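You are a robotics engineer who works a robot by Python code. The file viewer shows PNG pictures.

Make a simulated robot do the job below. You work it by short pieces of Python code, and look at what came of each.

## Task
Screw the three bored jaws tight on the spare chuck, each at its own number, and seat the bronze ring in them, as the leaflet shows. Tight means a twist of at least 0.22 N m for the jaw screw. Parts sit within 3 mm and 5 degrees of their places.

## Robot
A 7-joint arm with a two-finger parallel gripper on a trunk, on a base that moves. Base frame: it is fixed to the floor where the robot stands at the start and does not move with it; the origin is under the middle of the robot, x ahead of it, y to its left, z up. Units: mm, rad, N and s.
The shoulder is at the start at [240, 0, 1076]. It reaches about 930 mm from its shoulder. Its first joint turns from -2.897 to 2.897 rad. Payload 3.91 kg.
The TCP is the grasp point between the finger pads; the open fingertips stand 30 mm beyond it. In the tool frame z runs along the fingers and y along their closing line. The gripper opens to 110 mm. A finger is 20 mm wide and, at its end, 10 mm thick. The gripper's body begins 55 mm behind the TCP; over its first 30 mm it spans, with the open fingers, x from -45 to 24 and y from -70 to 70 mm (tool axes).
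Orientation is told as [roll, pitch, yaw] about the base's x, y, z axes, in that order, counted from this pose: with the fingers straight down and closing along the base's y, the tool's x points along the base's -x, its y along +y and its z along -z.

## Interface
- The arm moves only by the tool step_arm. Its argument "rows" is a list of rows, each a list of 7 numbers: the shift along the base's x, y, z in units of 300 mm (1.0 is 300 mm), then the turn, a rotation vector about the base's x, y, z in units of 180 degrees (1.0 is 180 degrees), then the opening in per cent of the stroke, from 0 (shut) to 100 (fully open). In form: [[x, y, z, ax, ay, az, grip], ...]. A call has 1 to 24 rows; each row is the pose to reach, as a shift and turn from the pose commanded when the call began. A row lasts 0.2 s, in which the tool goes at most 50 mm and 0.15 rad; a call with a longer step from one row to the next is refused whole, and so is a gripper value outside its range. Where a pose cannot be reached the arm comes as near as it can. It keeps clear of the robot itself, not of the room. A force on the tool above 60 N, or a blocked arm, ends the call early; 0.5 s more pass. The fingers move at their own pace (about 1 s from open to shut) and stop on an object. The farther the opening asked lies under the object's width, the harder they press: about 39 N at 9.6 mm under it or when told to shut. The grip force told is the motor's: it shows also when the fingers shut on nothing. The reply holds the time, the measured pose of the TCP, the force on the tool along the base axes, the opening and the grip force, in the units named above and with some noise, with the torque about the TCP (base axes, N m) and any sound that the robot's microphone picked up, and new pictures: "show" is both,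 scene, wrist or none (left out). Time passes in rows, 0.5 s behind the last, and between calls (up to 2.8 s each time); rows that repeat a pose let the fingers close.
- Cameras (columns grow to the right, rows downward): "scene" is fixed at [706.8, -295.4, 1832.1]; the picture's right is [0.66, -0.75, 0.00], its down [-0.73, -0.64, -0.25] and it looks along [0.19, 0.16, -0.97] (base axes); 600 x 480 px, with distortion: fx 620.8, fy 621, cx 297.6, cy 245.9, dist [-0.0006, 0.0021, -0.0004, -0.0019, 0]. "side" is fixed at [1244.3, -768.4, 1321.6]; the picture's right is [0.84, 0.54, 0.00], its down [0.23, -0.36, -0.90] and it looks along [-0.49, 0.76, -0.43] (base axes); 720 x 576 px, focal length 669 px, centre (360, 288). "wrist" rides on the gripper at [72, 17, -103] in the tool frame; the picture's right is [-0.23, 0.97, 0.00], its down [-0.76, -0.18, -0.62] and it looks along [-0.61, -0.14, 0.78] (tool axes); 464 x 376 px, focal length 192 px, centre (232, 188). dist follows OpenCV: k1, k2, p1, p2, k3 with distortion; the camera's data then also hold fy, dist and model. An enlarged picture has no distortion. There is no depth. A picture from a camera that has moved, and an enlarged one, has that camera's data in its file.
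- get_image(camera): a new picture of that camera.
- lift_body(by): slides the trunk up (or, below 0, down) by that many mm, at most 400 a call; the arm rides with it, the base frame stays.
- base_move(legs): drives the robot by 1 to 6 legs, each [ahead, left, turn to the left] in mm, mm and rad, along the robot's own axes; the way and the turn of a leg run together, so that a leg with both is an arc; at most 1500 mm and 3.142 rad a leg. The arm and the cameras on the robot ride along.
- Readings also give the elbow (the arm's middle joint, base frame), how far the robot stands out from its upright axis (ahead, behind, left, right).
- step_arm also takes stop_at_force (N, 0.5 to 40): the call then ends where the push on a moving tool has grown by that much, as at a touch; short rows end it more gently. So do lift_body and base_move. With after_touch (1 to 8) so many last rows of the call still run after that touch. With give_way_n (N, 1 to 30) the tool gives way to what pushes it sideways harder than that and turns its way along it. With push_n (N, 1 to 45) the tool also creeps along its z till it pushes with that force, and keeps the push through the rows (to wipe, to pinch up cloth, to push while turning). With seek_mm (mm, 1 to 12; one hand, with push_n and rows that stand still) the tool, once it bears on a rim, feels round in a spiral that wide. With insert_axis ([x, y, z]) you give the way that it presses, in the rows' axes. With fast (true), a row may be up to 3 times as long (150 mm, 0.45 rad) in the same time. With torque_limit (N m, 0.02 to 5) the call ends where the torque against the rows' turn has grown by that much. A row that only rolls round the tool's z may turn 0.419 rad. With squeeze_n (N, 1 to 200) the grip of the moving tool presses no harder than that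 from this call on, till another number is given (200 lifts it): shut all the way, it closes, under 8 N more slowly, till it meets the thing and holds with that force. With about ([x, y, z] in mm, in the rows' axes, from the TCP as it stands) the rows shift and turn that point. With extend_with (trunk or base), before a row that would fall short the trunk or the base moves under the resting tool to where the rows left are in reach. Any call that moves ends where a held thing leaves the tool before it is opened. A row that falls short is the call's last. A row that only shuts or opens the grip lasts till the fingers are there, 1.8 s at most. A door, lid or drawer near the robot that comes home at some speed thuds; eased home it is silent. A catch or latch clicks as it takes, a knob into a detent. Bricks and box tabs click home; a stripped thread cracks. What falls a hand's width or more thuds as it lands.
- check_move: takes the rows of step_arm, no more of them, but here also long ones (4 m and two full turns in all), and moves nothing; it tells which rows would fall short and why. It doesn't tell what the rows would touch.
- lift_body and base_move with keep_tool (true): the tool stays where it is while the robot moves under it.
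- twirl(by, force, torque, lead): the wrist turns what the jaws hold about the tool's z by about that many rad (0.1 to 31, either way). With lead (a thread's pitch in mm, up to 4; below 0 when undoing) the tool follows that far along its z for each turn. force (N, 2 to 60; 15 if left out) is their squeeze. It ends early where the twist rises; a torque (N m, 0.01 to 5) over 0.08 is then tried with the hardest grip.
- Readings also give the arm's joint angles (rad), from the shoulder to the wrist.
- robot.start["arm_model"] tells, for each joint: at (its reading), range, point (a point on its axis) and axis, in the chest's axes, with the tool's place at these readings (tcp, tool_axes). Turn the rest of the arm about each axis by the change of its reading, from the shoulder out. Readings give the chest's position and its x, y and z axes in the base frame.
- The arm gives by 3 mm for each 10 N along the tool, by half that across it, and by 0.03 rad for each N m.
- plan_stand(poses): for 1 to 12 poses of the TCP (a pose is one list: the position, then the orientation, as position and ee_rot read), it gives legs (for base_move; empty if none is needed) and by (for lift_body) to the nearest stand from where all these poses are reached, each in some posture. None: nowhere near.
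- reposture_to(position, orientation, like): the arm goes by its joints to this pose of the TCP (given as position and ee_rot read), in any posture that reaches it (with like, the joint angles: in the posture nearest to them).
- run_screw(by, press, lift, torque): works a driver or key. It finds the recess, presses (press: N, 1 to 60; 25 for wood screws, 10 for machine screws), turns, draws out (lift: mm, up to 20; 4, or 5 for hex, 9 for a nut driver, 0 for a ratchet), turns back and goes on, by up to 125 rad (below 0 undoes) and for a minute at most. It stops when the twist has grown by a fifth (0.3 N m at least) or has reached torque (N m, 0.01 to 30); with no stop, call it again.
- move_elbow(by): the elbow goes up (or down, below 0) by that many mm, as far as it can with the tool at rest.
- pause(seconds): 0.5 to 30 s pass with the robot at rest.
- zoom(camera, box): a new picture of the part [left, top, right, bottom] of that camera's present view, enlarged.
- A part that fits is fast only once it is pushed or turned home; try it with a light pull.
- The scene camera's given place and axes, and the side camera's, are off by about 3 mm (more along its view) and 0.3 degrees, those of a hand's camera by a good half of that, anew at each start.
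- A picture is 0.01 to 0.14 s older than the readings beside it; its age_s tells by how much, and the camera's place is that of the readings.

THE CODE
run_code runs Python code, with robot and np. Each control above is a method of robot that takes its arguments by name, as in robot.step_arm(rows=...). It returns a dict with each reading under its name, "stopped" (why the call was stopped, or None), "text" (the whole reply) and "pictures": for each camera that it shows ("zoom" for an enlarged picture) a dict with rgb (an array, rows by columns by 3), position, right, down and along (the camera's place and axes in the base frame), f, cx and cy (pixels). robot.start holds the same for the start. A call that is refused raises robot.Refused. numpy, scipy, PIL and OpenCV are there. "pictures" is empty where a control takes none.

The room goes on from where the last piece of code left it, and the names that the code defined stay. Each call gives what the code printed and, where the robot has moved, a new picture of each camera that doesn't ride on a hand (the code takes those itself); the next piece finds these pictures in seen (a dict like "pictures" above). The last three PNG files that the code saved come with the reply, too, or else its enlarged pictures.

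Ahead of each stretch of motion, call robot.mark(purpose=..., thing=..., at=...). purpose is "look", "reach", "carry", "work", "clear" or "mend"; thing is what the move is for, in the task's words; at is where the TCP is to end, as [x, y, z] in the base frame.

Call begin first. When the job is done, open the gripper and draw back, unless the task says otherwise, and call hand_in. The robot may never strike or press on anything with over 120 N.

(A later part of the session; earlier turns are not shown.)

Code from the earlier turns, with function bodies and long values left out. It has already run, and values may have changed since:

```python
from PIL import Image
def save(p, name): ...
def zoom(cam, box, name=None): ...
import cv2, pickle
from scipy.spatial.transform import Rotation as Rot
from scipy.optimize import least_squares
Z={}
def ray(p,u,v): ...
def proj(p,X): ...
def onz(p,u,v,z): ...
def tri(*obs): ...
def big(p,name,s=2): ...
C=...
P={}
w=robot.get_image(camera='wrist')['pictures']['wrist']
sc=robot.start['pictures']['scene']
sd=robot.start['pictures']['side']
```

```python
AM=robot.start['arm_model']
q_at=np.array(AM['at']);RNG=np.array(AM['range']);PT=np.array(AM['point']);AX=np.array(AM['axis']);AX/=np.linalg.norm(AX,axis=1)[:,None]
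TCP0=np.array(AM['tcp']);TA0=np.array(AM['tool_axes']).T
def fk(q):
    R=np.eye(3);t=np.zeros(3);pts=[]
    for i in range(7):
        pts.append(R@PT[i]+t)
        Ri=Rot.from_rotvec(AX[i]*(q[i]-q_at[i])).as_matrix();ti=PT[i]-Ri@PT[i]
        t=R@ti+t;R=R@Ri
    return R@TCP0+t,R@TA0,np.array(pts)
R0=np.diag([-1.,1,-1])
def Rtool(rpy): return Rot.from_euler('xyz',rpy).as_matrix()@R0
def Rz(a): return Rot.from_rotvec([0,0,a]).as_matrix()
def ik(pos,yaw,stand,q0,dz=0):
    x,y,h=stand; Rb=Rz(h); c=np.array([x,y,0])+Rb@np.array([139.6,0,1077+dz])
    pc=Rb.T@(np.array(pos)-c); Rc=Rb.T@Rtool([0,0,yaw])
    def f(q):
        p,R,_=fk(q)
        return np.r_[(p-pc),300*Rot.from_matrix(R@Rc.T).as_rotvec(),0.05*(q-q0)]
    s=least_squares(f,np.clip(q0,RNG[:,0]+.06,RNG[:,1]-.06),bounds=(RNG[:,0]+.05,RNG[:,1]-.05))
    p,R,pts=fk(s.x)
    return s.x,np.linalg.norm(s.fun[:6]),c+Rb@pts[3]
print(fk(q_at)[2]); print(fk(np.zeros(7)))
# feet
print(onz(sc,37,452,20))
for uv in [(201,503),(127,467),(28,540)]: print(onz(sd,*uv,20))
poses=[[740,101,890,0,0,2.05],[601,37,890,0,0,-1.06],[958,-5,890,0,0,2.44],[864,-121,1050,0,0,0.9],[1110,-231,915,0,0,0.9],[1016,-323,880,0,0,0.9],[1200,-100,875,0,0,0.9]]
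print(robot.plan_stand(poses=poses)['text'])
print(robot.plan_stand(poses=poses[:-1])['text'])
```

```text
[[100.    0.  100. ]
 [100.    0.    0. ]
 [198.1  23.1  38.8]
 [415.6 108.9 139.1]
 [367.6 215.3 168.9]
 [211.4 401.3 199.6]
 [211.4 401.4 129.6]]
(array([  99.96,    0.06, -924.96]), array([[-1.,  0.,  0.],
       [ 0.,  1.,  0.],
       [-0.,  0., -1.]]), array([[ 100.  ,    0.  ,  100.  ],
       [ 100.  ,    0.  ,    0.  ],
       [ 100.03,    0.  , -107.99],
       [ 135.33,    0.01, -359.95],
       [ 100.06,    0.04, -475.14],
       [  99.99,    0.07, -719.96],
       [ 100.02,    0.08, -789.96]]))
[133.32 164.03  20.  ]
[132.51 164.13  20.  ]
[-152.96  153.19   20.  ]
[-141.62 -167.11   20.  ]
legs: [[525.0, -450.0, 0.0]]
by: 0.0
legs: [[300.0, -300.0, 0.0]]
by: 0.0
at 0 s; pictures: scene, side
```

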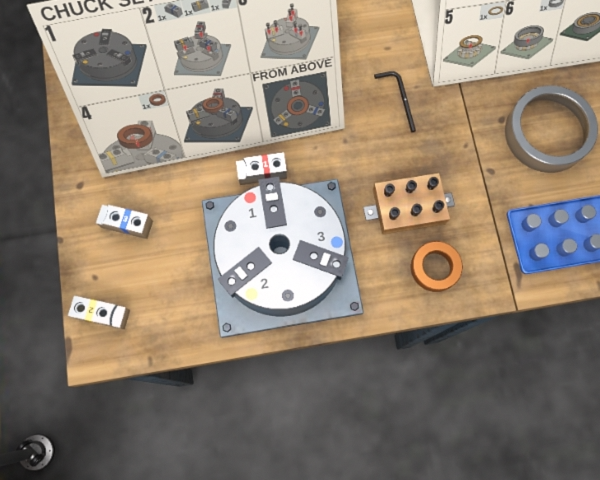

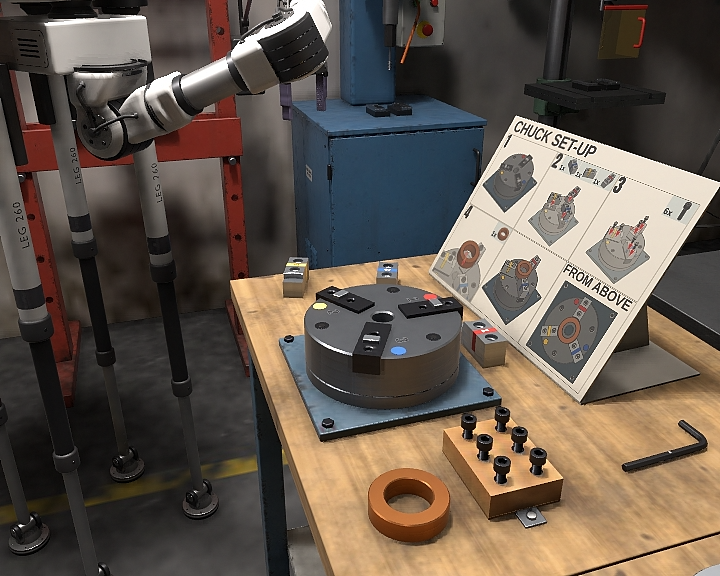

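```python
d2r=np.pi/180
tests={'j3':([740,101,890],117),'s3':([890,-189,985],111),'j2':([601,37,890],119),'s2':([792,-109,985],171),'j1':([958,-5,890],140),'s1':([910,-65,985],231),'s1hi':([910,-65,1070],231),'scr':([1110,-231,915],141),'scrhi':([1110,-231,1070],141),'ring':([1016,-323,880],141)}
for dz in (0,60):
    q=q_at.copy()
    for k,(p,c) in tests.items():
        q,e,el=ik(p,(c-180)*d2r,(320,-420,0),q,dz)
        print(dz,k,q,round(e,2),el)
```

```text
0 j3 [-0.44  1.72 -1.67  1.6  -1.42  1.47 -0.01] 0.0 [ 866.99 -236.19 1127.4 ]
0 s3 [ 0.47  1.75 -1.36  2.1  -1.31  1.66 -0.27] 0.0 [ 890.06 -548.38 1148.6 ]
0 j2 [-0.5   1.65 -1.58  1.96 -1.5   1.54  0.38] 0.0 [ 857.94 -217.48 1105.11]
0 s2 [ 0.13  1.59 -1.26  2.15 -1.38  1.82 -0.94] 0.0 [ 920.64 -433.18 1094.07]
0 j1 [-0.06  1.51 -1.46  1.5  -1.64  1.67 -0.89] 0.0 [ 916.3  -362.61 1060.12]
0 s1 [ 0.07  1.58 -1.29  1.77 -1.5   1.84 -2.33] 0.0 [ 920.94 -412.58 1090.72]
0 s1hi [ 0.03  1.7  -1.18  1.67 -1.39  1.94 -2.34] 0.0 [ 915.54 -399.59 1137.84]
0 scr [ 0.38  1.48 -1.36  1.46 -1.69  1.77 -1.4 ] 0.0 [ 905.79 -521.62 1051.77]
0 scrhi [ 0.31  1.71 -1.21  1.31 -1.53  1.96 -1.43] 0.0 [ 907.56 -497.57 1137.99]
0 ring [ 0.74  1.39 -1.42  1.93 -1.69  1.77 -1.29] 0.0 [ 844.78 -634.46 1017.96]
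60 j3 [-0.45  1.62 -1.72  1.6  -1.53  1.42 -0.  ] 0.0 [ 868.82 -232.77 1148.65]
60 s3 [ 0.47  1.71 -1.5   2.14 -1.41  1.56 -0.26] 0.0 [ 892.77 -550.74 1189.09]
60 j2 [-0.5   1.55 -1.66  1.96 -1.63  1.49  0.39] 0.0 [ 857.95 -215.92 1124.78]
60 s2 [ 0.16  1.57 -1.42  2.19 -1.48  1.69 -0.95] 0.0 [ 920.44 -443.88 1143.16]
60 j1 [-0.06  1.47 -1.57  1.49 -1.67  1.56 -0.89] 0.0 [ 915.21 -364.11 1101.92]
60 s1 [ 0.11  1.57 -1.43  1.8  -1.54  1.71 -2.33] 0.0 [ 921.25 -423.07 1140.54]
60 s1hi [ 0.08  1.68 -1.31  1.74 -1.42  1.81 -2.34] 0.0 [ 918.09 -415.1  1184.7 ]
60 scr [ 0.4   1.46 -1.5   1.47 -1.69  1.63 -1.4 ] 0.0 [ 903.19 -527.13 1101.22]
60 scrhi [ 0.36  1.67 -1.33  1.39 -1.51  1.83 -1.41] 0.0 [ 905.9  -514.49 1181.22]
60 ring [ 0.76  1.41 -1.59  1.92 -1.73  1.61 -1.3 ] 0.0 [ 840.96 -639.44 1077.9 ]
at 0 s; pictures: none, as the robot has not moved
```

```python
LOG=[]
def brief(r):
    print('t',r['clock'],'pos',r['position'],'rot',r['ee_rot'],'F',r['force'],'T',r['wrist_torque'],'w',r['gripper_width'],'gf',r['grip_force'],'stopped',r['stopped'])
    print('   q',r['joint angles'],'elbow',r['elbow'],'chest',r['chest position'])
robot.mark(purpose='reach',thing='bored jaw 3',at=[671,-19,1071])
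r=robot.base_move(legs=[[320,-420,0]])
print(r['text'])
g=robot.get_image(camera='wrist'); big(g['pictures']['wrist'],'w.png'); print(g.keys())
```

```text
clock: 3.6
position: [675.8, -15.4, 1071.0]
ee_rot: [0.002, -0.002, -0.012]
force: [0.7, -1.0, -0.2]
wrist_torque: [0.03, 0.0, -0.01]
gripper_width: 110.0
grip_force: 0.0
joint angles: [-0.23, 1.937, -1.267, 1.953, -1.115, 1.695, -0.871]
elbow: [875.1, -305.5, 1214.5]
trunk travel left (down, up): [-591.0, 92.0]
robot x, y, heading: [320.4, -410.6, -0.007]
stands out: [631.0, 340.0, 471.0, 340.0]
chest position: [460.7, -415.6, 1076.6]
chest axes: [[1.0, -0.0097, 0.0], [0.0097, 1.0, 0.0008], [0.0, -0.0008, 1.0]]
dict_keys(['stopped', 'text', 'taken', 'pictures'])
at 4 s; pictures: scene, side, w.png
```

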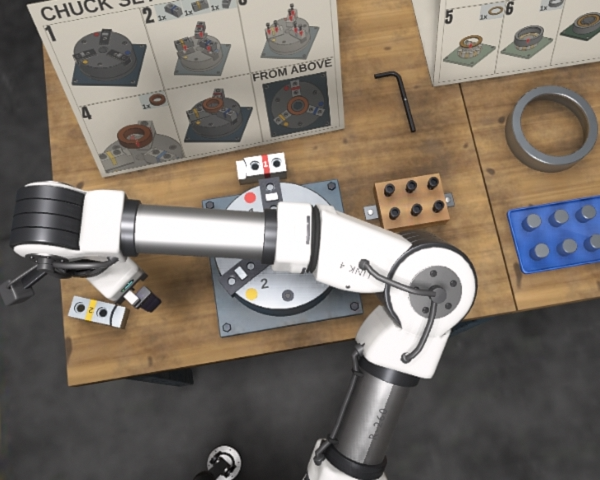

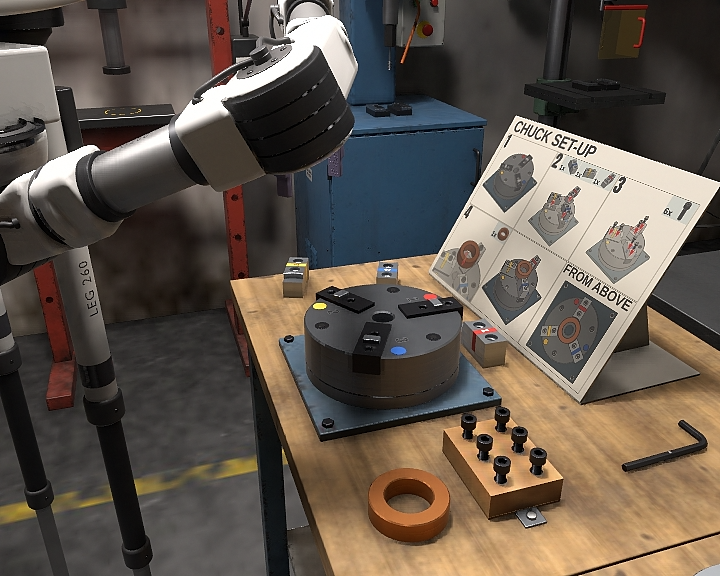

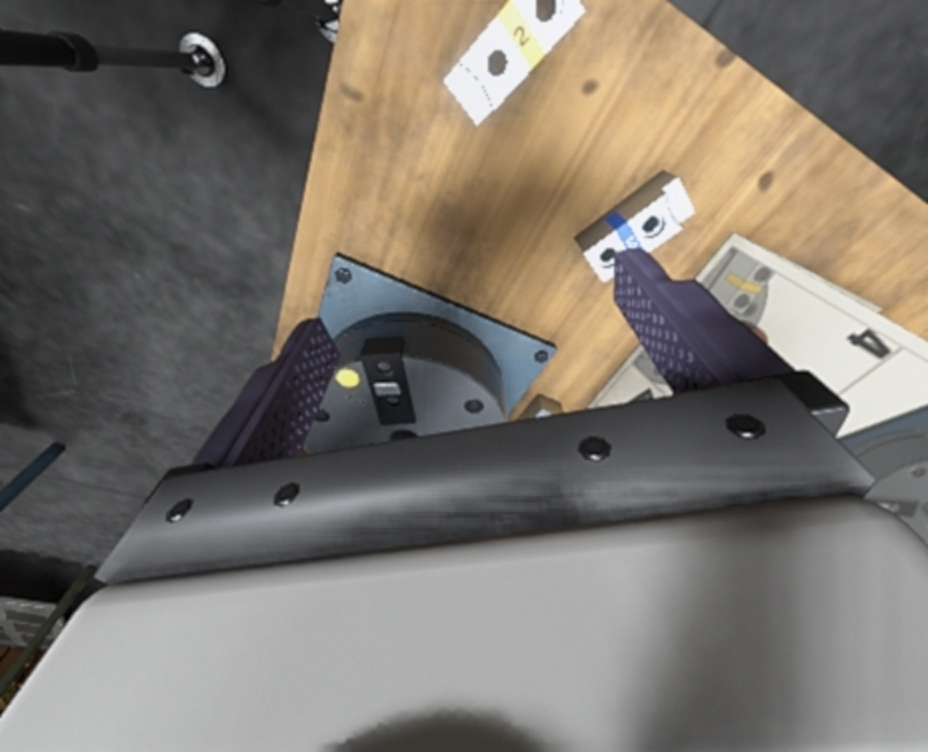

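```python
print(g['text'],g['taken'])
np.set_printoptions(precision=4,suppress=True,linewidth=150)
for i in range(4):
    p=robot.get_image(camera='wrist')['pictures']['wrist']; print(p['position'],p['right'],p['down'],p['along'])
Z['w0_a']=zoom('wrist',[150,140,280,245],'z1.png')
Z['w0_b']=zoom('wrist',[210,0,300,73],'z2.png')
Z['w0_c']=zoom('wrist',[275,75,365,148],'z3.png')
for k in ('w0_a','w0_b','w0_c'): print({a:(v if a!='rgb' else v.shape) for a,v in Z[k].items()})
```

```text
taken 
[ 603.2    1.4 1174. ] [0.2385 0.9712 0.002 ] [ 0.7598 -0.1879  0.6224] [ 0.6049 -0.1468 -0.7826]
[ 603.2    1.4 1174. ] [0.2385 0.9712 0.002 ] [ 0.7598 -0.1879  0.6224] [ 0.6049 -0.1468 -0.7826]
[ 603.2    1.4 1174. ] [0.2385 0.9712 0.002 ] [ 0.7598 -0.1879  0.6224] [ 0.6049 -0.1468 -0.7826]
[ 603.2    1.4 1174. ] [0.2385 0.9712 0.002 ] [ 0.7598 -0.1879  0.6224] [ 0.6049 -0.1468 -0.7826]
{'position': array([ 603.2,    1.4, 1174. ]), 'right': array([0.2385, 0.9712, 0.002 ]), 'down': array([ 0.7598, -0.1879,  0.6224]), 'along': array([ 0.6049, -0.1468, -0.7826]), 'f': 686.0, 'cx': 292.7, 'cy': 171.9, 'age_s': 0.026, 'rgb': (376, 464, 3)}
{'position': array([ 603.2,    1.4, 1174. ]), 'right': array([0.2385, 0.9712, 0.002 ]), 'down': array([ 0.7598, -0.1879,  0.6224]), 'along': array([ 0.6049, -0.1468, -0.7826]), 'f': 990.0, 'cx': 113.5, 'cy': 968.3, 'age_s': 0.026, 'rgb': (376, 464, 3)}
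{'position': array([ 603.2,    1.4, 1174. ]), 'right': array([0.2385, 0.9712, 0.002 ]), 'down': array([ 0.7598, -0.1879,  0.6224]), 'along': array([ 0.6049, -0.1468, -0.7826]), 'f': 990.0, 'cx': -221.3, 'cy': 582.0, 'age_s': 0.026, 'rgb': (376, 464, 3)}
at 4 s; pictures: z1.png, z2.png, z3.png
```

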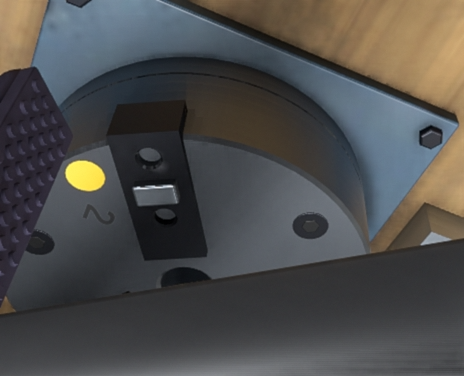

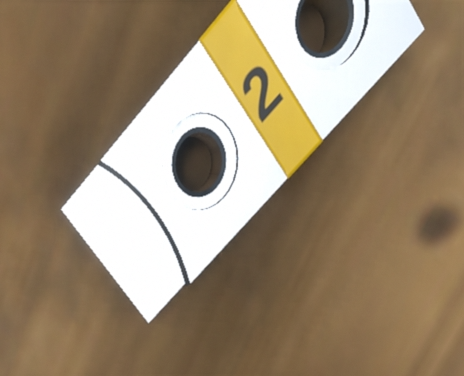

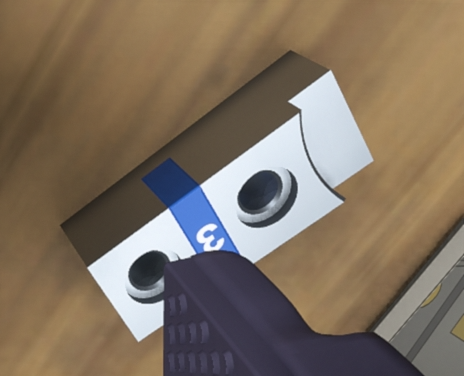

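```python
np.set_printoptions(precision=2,suppress=True,linewidth=150)
def Rcam(p): 
    M=np.array([p['right'],p['down'],p['along']],float).T
    U,_,Vt=np.linalg.svd(M); return U@Vt
PAIRS=[(robot.start,w),(r,g['pictures']['wrist'])]
def mount():
    Ms=[];ms=[]
    for rd,p in PAIRS:
        Ms.append(Rtool(rd['ee_rot']).T@Rcam(p))
    M=Rot.from_matrix(np.array(Ms)).mean().as_matrix()
    for rd,p in PAIRS:
        Rt=Rcam(p)@M.T; ms.append(Rt.T@(np.array(p['position'])-np.array(rd['position'])))
    return M,np.mean(ms,0),np.array(ms)
MM,mm_,ms=mount(); print(np.round(MM.T,4).tolist(),mm_,ms)
def tcp_of(p):
    Rt=Rcam(p)@MM.T; return np.array(p['position'])-Rt@mm_,Rt
def rpy_of(Rt): return Rot.from_matrix(Rt@R0.T).as_euler('xyz')
OBS=[]
for k,obs in C.items():
    for n,u,v in obs: OBS.append((n,k,u,v))
OBS+=[('w0_a','yel',85,176),('w0_a','m2_ho',150,155),('w0_a','m2_ob',108,135),('w0_a','m2_oa',180,130),('w0_a','m2_ib',144,260),('w0_a','m2_ia',207,256),
('w0_b','j2_sb',61,209),('w0_b','j2_sa',148,323),('w0_b','j2_ba',424,29),
('w0_c','j3_bb',87,267),('w0_c','j3_ba',138,342),('w0_c','j3_hf',268,197),('w0_c','j3_sb',331,70),('w0_c','j3_sa',373,160),('w0_c','j3_bot_bb',61,226),('w0_c','j3_bot_sb',291,50),
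('sc_j3','j3_sa',164,148),('sc_j3','j3_sb',126,257),('sc_j3','j3_bot_bb',433,353),('sc_j3','j3_bot_sb',159,285)]
def camname(k): return 'scene' if k.startswith('sc') else 'side' if k.startswith('sd') else 'wrist'
COR={c:np.zeros(6) for c in ('scene','side','wrist')}
def fix(p,cam,cor=None):
    c=(COR[cam] if cor is None else cor); R=Rcam(p); R2=R@Rot.from_rotvec(c[3:]).as_matrix()
    q=dict(p); q['position']=np.array(p['position'])+R@c[:3]; q['right'],q['down'],q['along']=R2.T; return q
def F(k): return fix(Z[k],camname(k))
SIG={'scene':np.r_[2,2,3.5,[.004]*3],'side':np.r_[2,2,3.5,[.004]*3],'wrist':np.r_[1.2,1.2,2,[.0022]*3]}
def bundle(verbose=True):
    global P
    cnt={}
    for o in OBS: cnt[o[1]]=cnt.get(o[1],0)+1
    names=[n for n in cnt if cnt[n]>=2]; idx={n:i for i,n in enumerate(names)}
    X0=np.array([tri(*[(F(k),u,v) for k,n2,u,v in OBS if n2==n])[0] for n in names])
    cams=list(COR); keys=sorted({o[0] for o in OBS})
    by={k:[(idx[o[1]],o[2],o[3]) for o in OBS if o[0]==k and o[1] in idx] for k in keys}
    by={k:np.array(v) for k,v in by.items() if v}
    def f(x):
        X=x[18:].reshape(-1,3);res=[]
        for k,a in by.items():
            c=camname(k);i=cams.index(c);p=fix(Z[k],c,x[6*i:6*i+6]*SIG[c])
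            res.append(((proj(p,X[a[:,0].astype(int)])-a[:,1:])/1.2).ravel())
        return np.r_[np.concatenate(res),x[:18]]
    x0=np.r_[np.concatenate([COR[c]/SIG[c] for c in cams]),X0.ravel()]
    s=least_squares(f,x0,loss='soft_l1',f_scale=2.0)
    for i,c in enumerate(cams): COR[c]=s.x[6*i:6*i+6]*SIG[c]
    cov=np.linalg.inv(s.jac.T@s.jac); sd_=np.sqrt(np.diag(cov))[18:].reshape(-1,3)
    for n in names: P[n]=s.x[18:].reshape(-1,3)[idx[n]]
    if verbose:
        for c in cams: print(c,COR[c][:3],np.degrees(COR[c][3:]))
        res=[(k,n,np.round(proj(F(k),P[n])-[u,v],1)) for k,n,u,v in OBS if n in idx]
        print('rms',np.sqrt(np.mean([e@e/2 for _,_,e in res])),'big',[(k,n,e.tolist()) for k,n,e in res if np.abs(e).max()>2.5])
    return {n:sd_[idx[n]] for n in names}
S=bundle()
for n in ['bore','m3_hi','m3_ho','m2_hi','m2_ho','j3_hb','j3_hf','j3_bot_bb','j2_hb','j2_hf','j2_bota','s0']: print(n,P[n],S[n])

def now():
    p=robot.get_image(camera='wrist')['pictures']['wrist']; return tcp_of(p)
def curve(pts,rad):
    # polyline with rounded corners, dense samples; returns points and waypoint parameter
    pts=[np.array(p,float) for p in pts]; out=[pts[0]];par=[0.]
    for i in range(1,len(pts)-1):
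        a,b,c=pts[i-1],pts[i],pts[i+1]; la,lc=np.linalg.norm(b-a),np.linalg.norm(c-b)
        ra=rad[i-1] if hasattr(rad,'__len__') else rad
        da=min(ra,la*(1 if i==1 else .5)*.999); dc=min(ra,lc*(1 if i==len(pts)-2 else .5)*.999)
        A=b+(a-b)*da/la;Cc=b+(c-b)*dc/lc
        for t in np.linspace(0,1,21):
            out.append((1-t)**2*A+2*t*(1-t)*b+t*t*Cc); par.append((i-da/la)*(1-t)+(i+dc/lc)*t)
    out.append(pts[-1]);par.append(len(pts)-1.)
    return np.array(out),np.array(par)
def rows_for(p0,Ra,way,R1,grip0,grip1,rad=40,vmax=40,turn=(0,1),gspan=(0,1),nmin=3):
    pts,par=curve([p0]+list(way),rad)
    s=np.r_[0,np.cumsum(np.linalg.norm(np.diff(pts,axis=0),axis=1))]; L=max(s[-1],1e-6)
    rv=Rot.from_matrix(R1@Ra.T).as_rotvec()
    for n in range(nmin,25):
        t=np.arange(1,n+1)/n; e=0.35*t+0.65*(0.5-0.5*np.cos(np.pi*t))
        xyz=np.stack([np.interp(e*L,s,pts[:,k]) for k in range(3)],1)-p0
        a=np.clip((e-turn[0])/(turn[1]-turn[0]),0,1); gg=np.clip((e-gspan[0])/(gspan[1]-gspan[0]),0,1)
        dmax=np.linalg.norm(np.diff(np.vstack([np.zeros(3),xyz]),axis=0),axis=1).max(); amax=np.diff(np.r_[0,a]).max()*np.linalg.norm(rv)
        if dmax<=vmax and amax<=0.14: break
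    return [list(xyz[i]/300)+list(rv*a[i]/np.pi)+[float(grip0+(grip1-grip0)*gg[i])] for i in range(n)]
STATE={'grip':100.}
def step(rows,**kw):
    kw.setdefault('show','wrist')
    rr=robot.step_arm(rows=[[float(v) for v in x] for x in rows],**kw); STATE['grip']=rows[-1][6]; LOG.append(rr); brief(rr)
    extra=[l for l in rr['text'].split('\n') if not l.split(':')[0] in ('clock','position','ee_rot','force','wrist_torque','gripper_width','grip_force','joint angles','elbow','trunk travel left (down, up)','robot x, y, heading','stands out','chest position','chest axes')]
    if extra: print('   ',extra)
    if 'wrist' in rr['pictures']: PAIRS.append((rr,rr['pictures']['wrist']))
    return rr
def Rc(cdeg): return Rtool([0,0,np.radians(cdeg-180)])
def go(way,cdeg=None,open_mm=None,rad=40,vmax=40,turn=(0,1),gspan=(0,1),nmin=3,check=False,**kw):
    p0,Ra=now(); R1=Ra if cdeg is None else Rc(cdeg)
    g1=STATE['grip'] if open_mm is None else open_mm/1.1
    rows=rows_for(p0,Ra,way,R1,STATE['grip'],g1,rad,vmax,turn,gspan,nmin)
    if check: 
        print(len(rows),robot.check_move(rows=[[float(v) for v in x] for x in rows])['text']); return rows
    rr=step(rows,**kw); p,Rt=now(); print('   tcp',p,'rpy deg',np.degrees(rpy_of(Rt))); return rr
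def heading(v): return np.degrees(np.arctan2(v[1],v[0]))
d=P['j3_hf']-P['j3_hb']; d[2]=0; d/=np.linalg.norm(d); print(heading(d))
G3=(P['j3_hf']+P['j3_hb'])/2+5*d; print(G3)
go([[G3[0],G3[1],945]],heading(d),50,check=True)
```

```text
[[-0.2269, 0.9739, -0.0006], [-0.7626, -0.178, -0.6219], [-0.6058, -0.1406, 0.7831]] [  72.6    16.18 -103.3 ] [[  72.51   16.3  -103.54]
 [  72.69   16.06 -103.05]]
scene [-1.36  1.54 -0.77] [-0.14 -0.15 -0.02]
side [ 0.34  0.77 -0.02] [ 0.12 -0.11  0.05]
wrist [0.16 0.59 0.26] [-0.06 -0.05 -0.01]
rms 0.5352494142769995 big []
bore [ 859.64 -119.68  924.68] [1.47 1.27 1.69]
m3_hi [ 879.15 -171.03  929.76] [1.48 1.28 1.64]
m3_ho [ 892.06 -204.92  929.91] [1.49 1.3  1.61]
m2_hi [ 805.17 -110.76  929.85] [1.43 1.25 1.72]
m2_ho [ 769.47 -104.88  929.8 ] [1.41 1.24 1.74]
j3_hb [743.99  86.7  877.8 ] [1.53 1.48 2.09]
j3_hf [727.59 118.52 878.04] [1.53 1.5  2.1 ]
j3_bot_bb [736.35  66.23 841.08] [1.57 1.48 2.45]
j2_hb [587.84  54.1  877.81] [1.55 1.45 2.2 ]
j2_hf [605.52  22.58 878.14] [1.52 1.4  2.14]
j2_bota [634.59   4.17 840.51] [1.54 1.41 2.17]
s0 [1050.11 -184.57  892.55] [1.76 1.41 1.71]
117.26278382025338
[733.5  107.06 877.92]
11 every row is in reach
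at 4 s; pictures: scene, side
```

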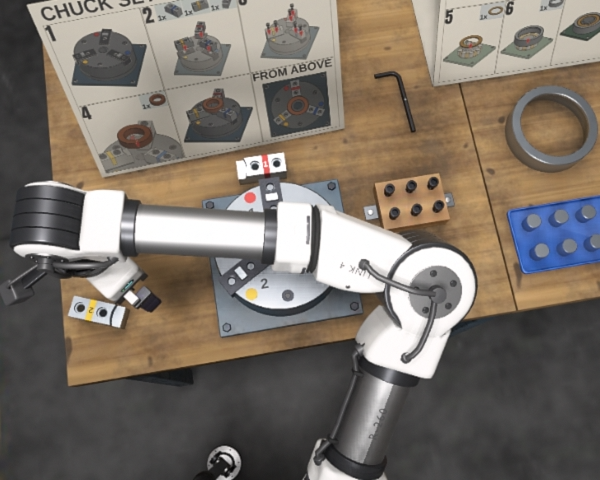

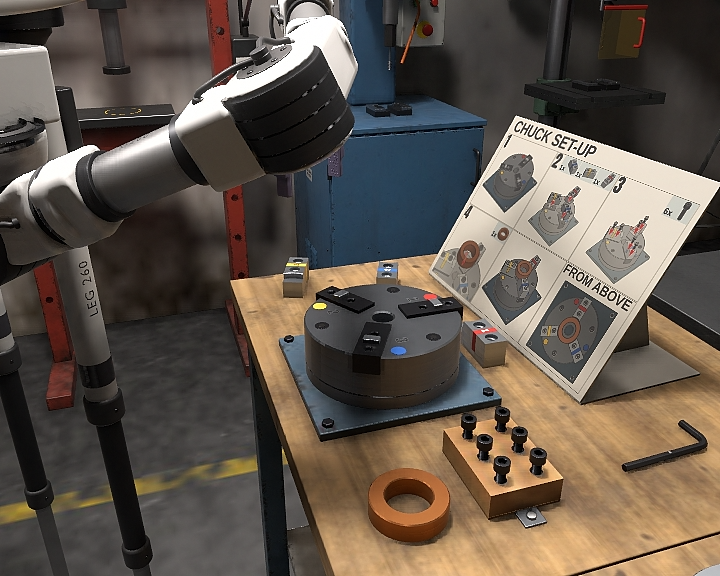

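```python
robot.mark(purpose='reach',thing='bored jaw 3',at=[float(G3[0]),float(G3[1]),889])
rr=go([[G3[0],G3[1],1000],[G3[0],G3[1],935]],heading(d),50,rad=60,turn=(0,.85),gspan=(0,.7))
big(rr['pictures']['wrist'],'w.png')
Z['w1_a']=zoom('wrist',[170,70,310,183],'z1.png')
Z['sd_g1']=zoom('side',[330,195,450,291],'z2.png')
```

```text
t 6.5 pos [734.1, 108.5, 934.7] rot [0.001, -0.003, -1.092] F [0.2, 0.2, 0.8] T [-0.03, 0.02, -0.03] w 49.7 gf 0.1 stopped None
   q [-0.466, 1.857, -1.691, 1.592, -1.288, 1.452, -0.037] elbow [855.6, -228.8, 1173.6] chest [460.6, -414.1, 1076.4]
    ["joints allow a turn about the tool's z of: [3.142, -2.967]"]
   tcp [734.18 107.82 935.83] rpy deg [  0.02  -0.26 -62.52]
at 7 s; pictures: scene, side, w.png, z1.png, z2.png
```

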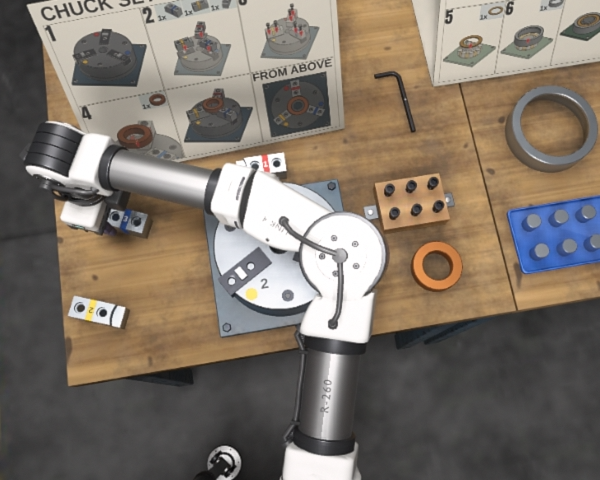

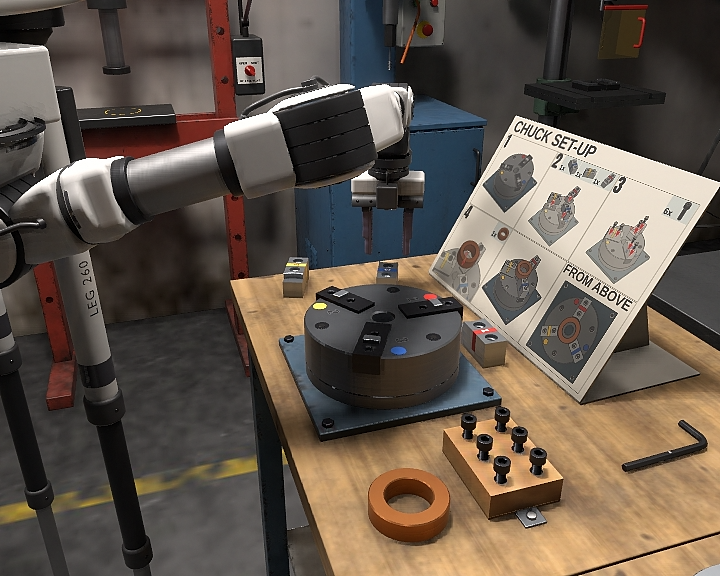

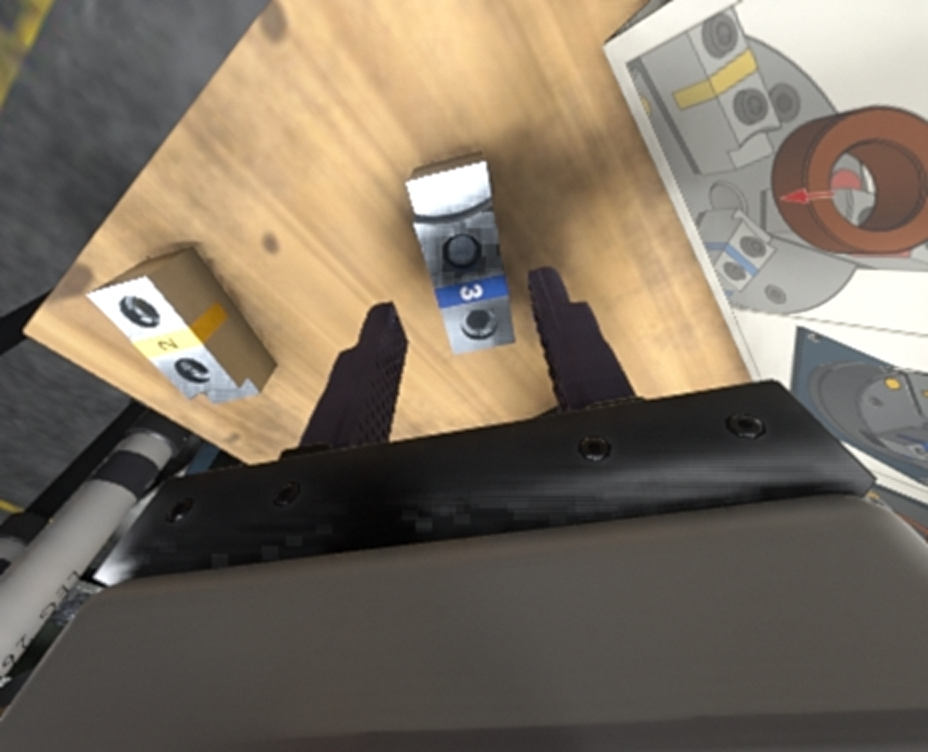

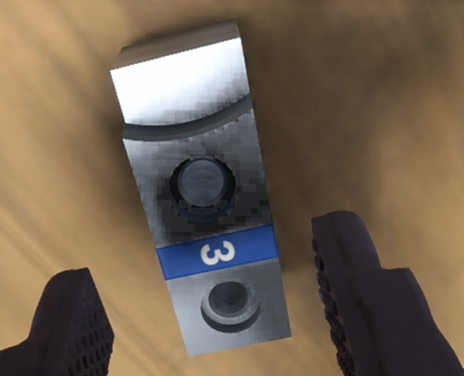

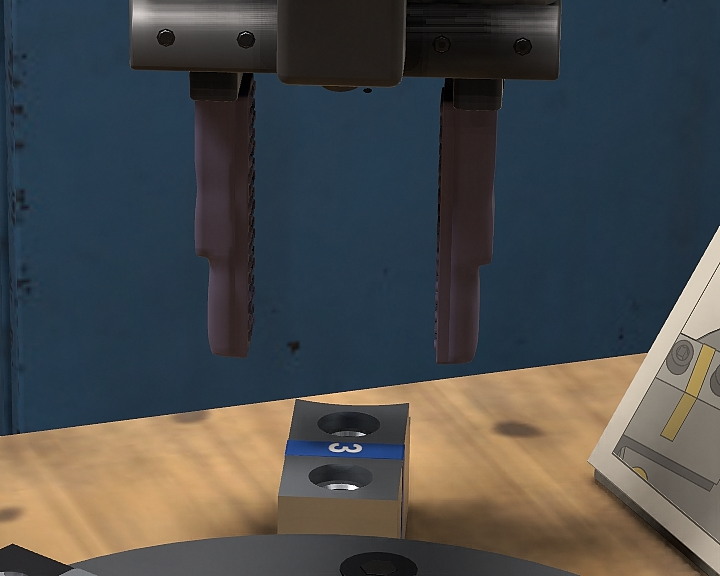

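```python
Z['w1_b']=zoom('wrist',[38,115,148,204],'z1.png')
OBS+=[('w1_a','j3_sb',110,70),('w1_a','j3_sa',240,37),('w1_a','j3_bb',188,356),('w1_a','j3_ba',291,337),('w1_a','j3_hb',231,306),('w1_a','j3_bot_sb',123,47)]
S=bundle()
for n in ['bore','m3_hi','m3_ho','j3_hb','j3_hf','j3_bot_bb','j2_hb','j2_hf','j2_bota','s0']: print(n,P[n],S[n])
MM,mm_,ms=mount(); print(mm_,ms)
def overlay(k,lines,name,s=2,p=None,col=(0,255,0)):
    p=F(k) if p is None else p
    im=cv2.resize(p['rgb'],None,fx=s,fy=s,interpolation=cv2.INTER_CUBIC).copy()
    for L in lines:
        c=col
        if isinstance(L,tuple): L,c=L
        uv=(proj(p,np.array(L))*s-0.5)
        cv2.polylines(im,[np.round(uv*16).astype(np.int32)],False,c,1,cv2.LINE_AA,4)
    Image.fromarray(im).save(name)
def fingers(pos,Rt,wd):
    L=[]
    for sg in (-1,1):
        y0,y1=sg*wd/2,sg*(wd/2+10)
        L.append([[10,y0,0],[10,y0,30],[-10,y0,30],[-10,y0,0]]); L.append([[10,y0,30],[10,y1,30],[-10,y1,30],[-10,y0,30]]);L.append([[10,y1,0],[10,y1,30]]);L.append([[-10,y1,0],[-10,y1,30]])
    return [np.array(l)@Rt.T+pos for l in L]
pos,Rt=now()
overlay('w1_a',fingers(pos,Rt,50),'z2.png'); overlay('sd_g1',fingers(pos,Rt,50),'z3.png',s=1.5)
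```

```text
scene [-1.06  1.32  0.13] [-0.11 -0.06  0.01]
side [ 0.48  1.02 -0.59] [ 0.1  -0.05  0.02]
wrist [-0.35  1.79  1.85] [-0.13 -0.04  0.01]
rms 0.536082657231714 big [('sd_j3', 'j3_ba', [-2.6, 0.4])]
bore [ 861.31 -120.57  924.93] [0.52 0.61 1.68]
m3_hi [ 880.76 -171.87  930.01] [0.56 0.69 1.64]
m3_ho [ 893.63 -205.73  930.17] [0.6  0.75 1.62]
j3_hb [746.2   85.49 878.19] [0.51 0.45 1.89]
j3_hf [729.63 117.37 878.26] [0.55 0.52 1.96]
j3_bot_bb [738.43  65.2  841.1 ] [0.61 0.59 2.34]
j2_hb [590.06  53.12 877.94] [0.82 0.61 2.  ]
j2_hf [607.68  21.65 878.28] [0.78 0.58 1.96]
j2_bota [636.74   3.21 840.73] [0.74 0.59 1.98]
s0 [1051.57 -185.59  893.06] [0.8  0.83 1.73]
[  72.44   16.11 -103.63] [[  72.57   16.31 -103.5 ]
 [  72.75   16.07 -103.01]
 [  72.01   15.95 -104.38]]
at 7 s; pictures: z1.png, z2.png, z3.png
```

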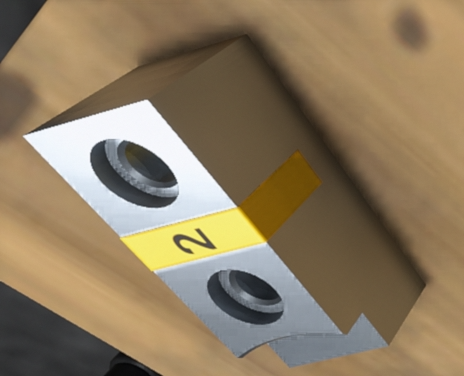

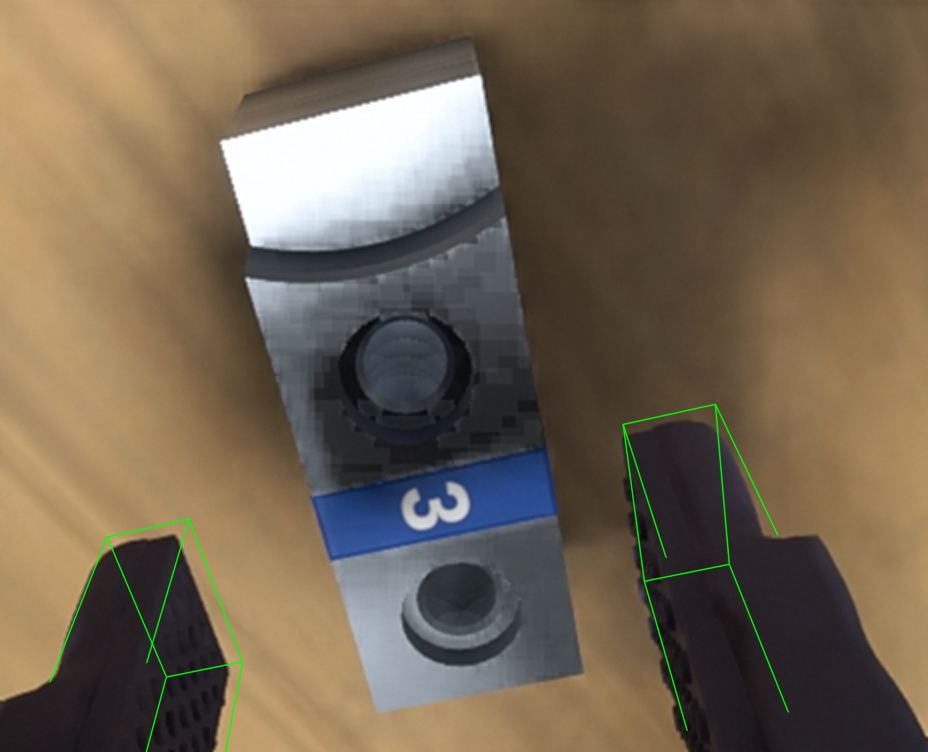

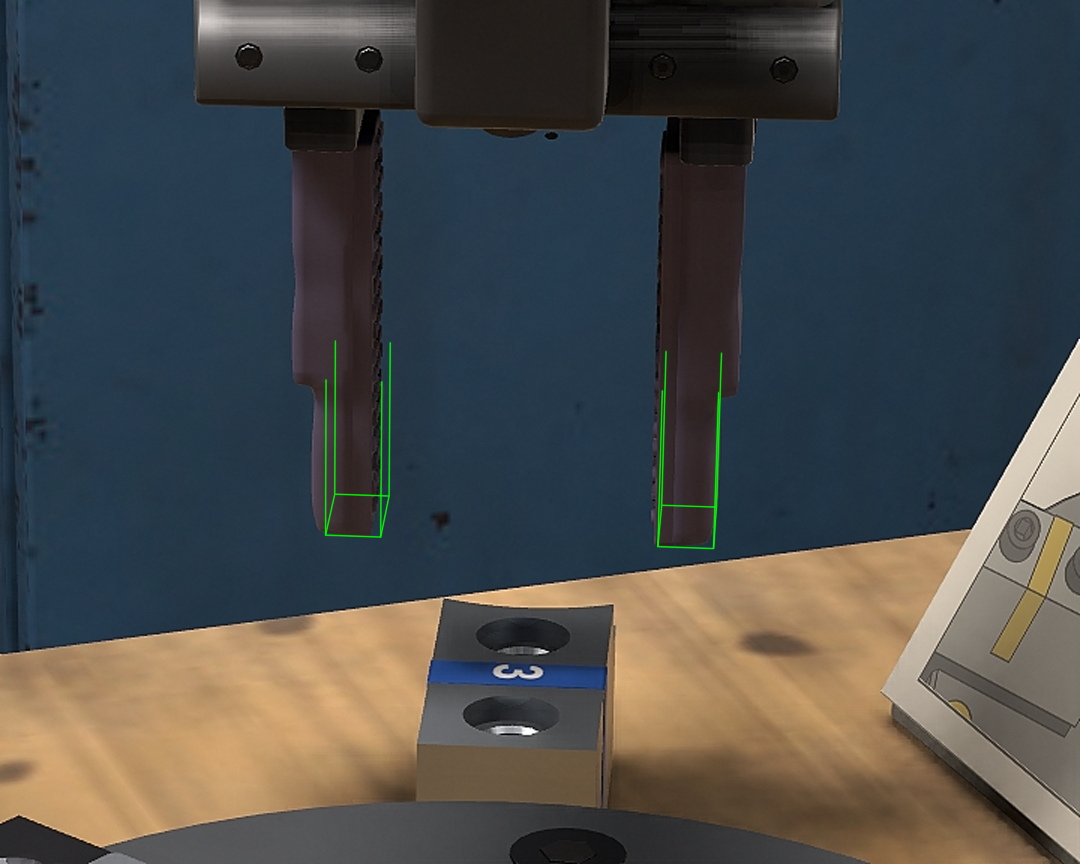

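```python
OBS+=[('w1_b','j2_bb',23,135),('w1_b','j2_ba',148,99),('w1_b','j2_hb',135,173),('w1_b','j2_hf',246,297),('w1_b','j2_sa',388,346),('w1_b','j2_sb',290,367),('w1_b','j2_bota',426,286)]
S=bundle()
mm_=np.array([72.3,16.9,-103.3])
JL={'ba':[-32,-16,0],'bb':[-32,16,0],'hb':[-18,0,0],'hf':[18,0,0],'sa':[48,-16,-10],'sb':[48,16,-10]}
def jawfit(j,names=None):
    ks=[k for k in JL if f'{j}_{k}' in P]
    A=np.array([JL[k] for k in ks],float);B=np.array([P[f'{j}_{k}'] for k in ks])
    best=None
    for fl in (1,-1):
        A2=A*[1,fl,1]
        s=least_squares(lambda x:(A2@Rz(x[3]).T+x[:3]-B).ravel(),np.r_[B.mean(0),np.radians(heading(P[j+'_hf']-P[j+'_hb']))])
        if best is None or s.cost<best.cost: best=s
    return best.x[:3],np.degrees(best.x[3]),best.fun.reshape(-1,3)
for j in ('j1','j2','j3'): print(j,*jawfit(j))
c3,h3,_=jawfit('j3')
G3=c3+5*Rz(np.radians(h3))[:,0]; G3[2]=889
print(G3,now()[0])
def goclose(way,cdeg,**kw):
    p0,Ra=now(); rows=rows_for(p0,Ra,way,Rc(cdeg),STATE['grip'],STATE['grip'],vmax=kw.pop('vmax',18))
    rows.append(rows[-1][:]); rows.append(rows[-1][:6]+[0.])
    rr=step(rows,**kw); p,Rt=now(); print('   tcp',p,'rpy deg',np.degrees(rpy_of(Rt))); return rr
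rr=goclose([G3],h3)
Z['w2_a']=zoom('wrist',[160,50,330,188],'z1.png')
Z['sd_g2']=zoom('side',[330,215,450,311],'z2.png')
```

```text
scene [-1.18  1.11  0.86] [-0.11 -0.07  0.03]
side [0.58 0.96 0.22] [ 0.13 -0.05  0.05]
wrist [-0.39  2.17  1.96] [-0.1  -0.01  0.04]
rms 0.5397349985068031 big [('sd_j3', 'j3_ba', [-2.7, 0.4])]
j1 [955.21  -4.51 878.53] 139.54633676191406 [[ 0.05  0.11  0.07]
 [-0.03 -0.06 -0.18]
 [-0.01 -0.11  0.02]
 [-0.01  0.06  0.09]]
j2 [599.25  37.05 879.03] -60.72650528642489 [[-0.04  0.21  0.08]
 [ 0.05  0.03  0.07]
 [ 0.06 -0.19  0.16]
 [ 0.02 -0.17 -0.09]
 [ 0.01  0.15 -0.25]
 [-0.08 -0.03  0.04]]
j3 [738.11 101.12 878.6 ] 117.16876754730082 [[-0.06  0.2  -0.39]
 [-0.1   0.25  0.02]
 [ 0.09 -0.38 -0.13]
 [ 0.19 -0.2  -0.23]
 [-0.1   0.07  0.57]
 [-0.02  0.08  0.16]]
[735.83 105.57 889.  ] [733.39 107.81 935.78]
t 8.6 pos [735.5, 105.3, 887.8] rot [0.002, 0.008, -1.1] F [0.2, -0.5, -0.2] T [0.03, 0.04, 0.0] w 31.8 gf 39.3 stopped None
   q [-0.463, 1.796, -1.749, 1.613, -1.351, 1.381, -0.017] elbow [860.9, -229.5, 1151.3] chest [460.6, -414.0, 1076.4]
    ['mean force: [-0.26, 0.17, -0.07]', "joints allow a turn about the tool's z of: [3.142, -2.967]"]
   tcp [736.59 104.79 887.95] rpy deg [  0.02   0.35 -63.02]
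at 9 s; pictures: scene, side, z1.png, z2.png
```

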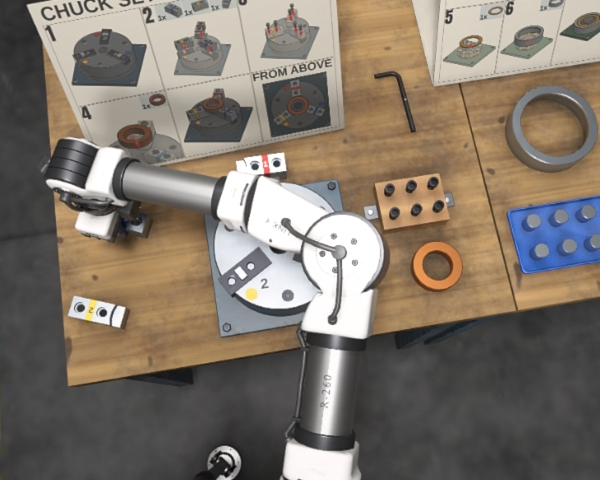

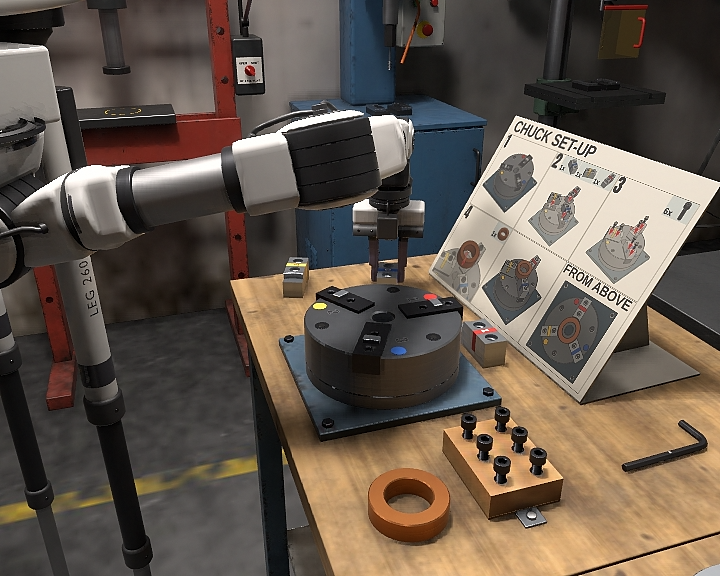

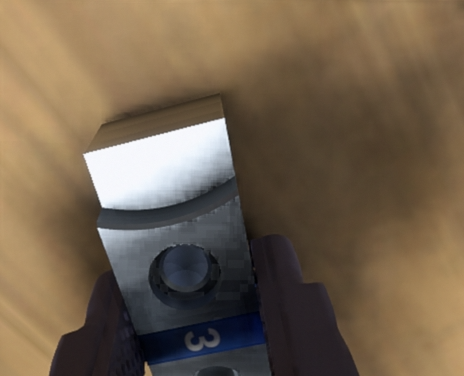

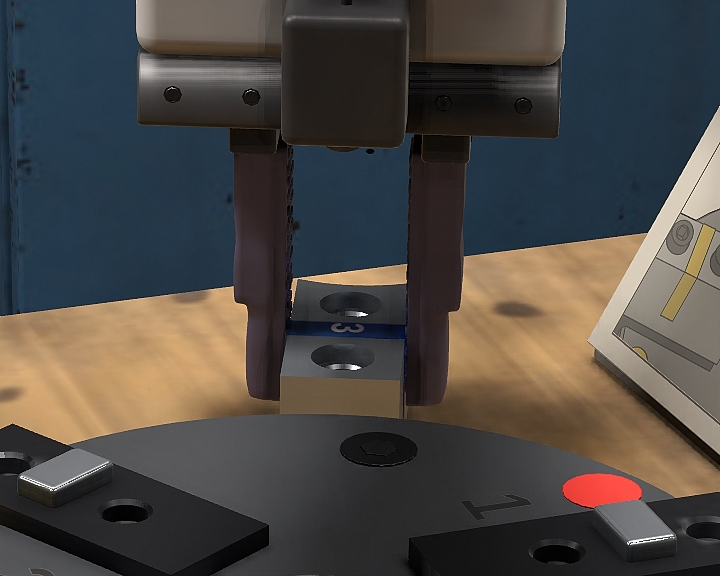

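```python
def chuckfit(verbose=True):
    names=[('m1_oL',0,'o',1),('m1_oR',0,'o',-1),('m1_iL',0,'i',1),('m1_iR',0,'i',-1),('m1_ho',0,'ho',0),('m1_hi',0,'hi',0),
    ('m2_oa',1,'o',-1),('m2_ob',1,'o',1),('m2_ia',1,'i',-1),('m2_ib',1,'i',1),('m2_ho',1,'ho',0),('m2_hi',1,'hi',0),
    ('m3_oa',2,'o',1),('m3_ob',2,'o',-1),('m3_ia',2,'i',1),('m3_ib',2,'i',-1),('m3_ho',2,'ho',0),('m3_hi',2,'hi',0)]
    def f(x):
        rr={'o':x[4],'i':x[5],'ho':x[6]+18,'hi':x[6]-18}
        return np.concatenate([Rz(x[3]+k*2*np.pi/3)@[rr[t],16*s,0]+x[:3]-P[n] for n,k,t,s in names])
    s=least_squares(f,[861,-121,930,np.radians(51),105,27,73])
    if verbose: print('chuck',s.x[:3],np.degrees(s.x[3]),s.x[4:],'rms',np.sqrt(np.mean(s.fun**2)))
    return s.x
CH=chuckfit()
def seat(k):
    a=CH[3]+(k-1)*2*np.pi/3
    return CH[:3]+Rz(a)@[CH[6],0,0], (np.degrees(a)+180)%360
for k in (1,2,3): print(k,seat(k))
pos,Rt=now()
CMD={'p':pos.copy(),'R':Rt.copy()}
_step=step
def step(rows,**kw):
    rr=_step(rows,**kw)
    p,R=now()
    if rr['stopped'] is None and not any(k in kw for k in ('push_n','give_way_n')):
        CMD['p']=CMD['p']+300*np.array(rows[-1][:3]); CMD['R']=Rot.from_rotvec(np.pi*np.array(rows[-1][3:6])).as_matrix()@CMD['R']
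    else: CMD['p'],CMD['R']=p.copy(),R.copy()
    print('   tcp',p,'rpy',np.degrees(rpy_of(R)),' err',p-CMD['p'],np.degrees(Rot.from_matrix(R@CMD['R'].T).as_rotvec()))
    return rr
def go(way,cdeg=None,open_mm=None,rad=40,vmax=40,turn=(0,1),gspan=(0,1),nmin=3,check=False,R1=None,hold=0,close=False,**kw):
    p0,Ra=CMD['p'],CMD['R']
    if R1 is None: R1=Ra if cdeg is None else Rc(cdeg)
    g1=STATE['grip'] if open_mm is None else open_mm/1.1
    rows=rows_for(p0,Ra,way,R1,STATE['grip'],g1,rad,vmax,turn,gspan,nmin)
    rows+=[rows[-1][:] for _ in range(hold)]
    if close: rows.append(rows[-1][:6]+[0.])
    if check: 
        print(len(rows),robot.check_move(rows=[[float(v) for v in x] for x in rows])['text']); return rows
    return step(rows,**kw)
s3,hs3=seat(3)
T3=s3+5*Rz(np.radians(hs3))[:,0]
robot.mark(purpose='carry',thing='bored jaw 3',at=[float(T3[0]),float(T3[1]),978])
rr=go([[pos[0],pos[1],1015],[T3[0],T3[1],1020],[T3[0],T3[1],1000]],hs3,rad=[90,18],turn=(.2,.9))
big(rr['pictures']['wrist'],'w.png')
Z['sd_h3']=zoom('side',[320,280,440,376],'z1.png')
Z['w3_a']=zoom('wrist',[140,20,320,166],'z2.png')
```

```text
chuck [ 861.15 -120.34  930.44] 50.76833634713444 [104.61  27.05  72.98] rms 0.11007050952919836
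1 (array([907.31, -63.81, 930.44]), np.float64(230.76833634713444))
2 (array([ 789.12, -108.63,  930.44]), np.float64(350.76833634713444))
3 (array([ 887.03, -188.57,  930.44]), np.float64(110.76833634713438))
t 10.5 pos [764.7, 53.2, 1011.2] rot [0.001, 0.001, -1.122] F [-0.2, 0.1, 0.1] T [0.0, -0.07, 0.03] w 0.3 gf 30.1 stopped stopped in row 8: the held thing left the tool; the commanded pose is now the measured one
   q [-0.274, 1.927, -1.513, 1.702, -1.211, 1.576, -0.042] elbow [876.9, -293.8, 1201.9] chest [460.2, -412.5, 1074.0]
    ["joints allow a turn about the tool's z of: [3.142, -2.967]", 'stopped in row 8: the held thing left the tool; the commanded pose is now the measured one']
   tcp [ 763.13   52.53 1011.74] rpy [  0.09   0.03 -64.31]  err [0. 0. 0.] [0. 0. 0.]
at 11 s; pictures: scene, side, w.png, z1.png, z2.png
```

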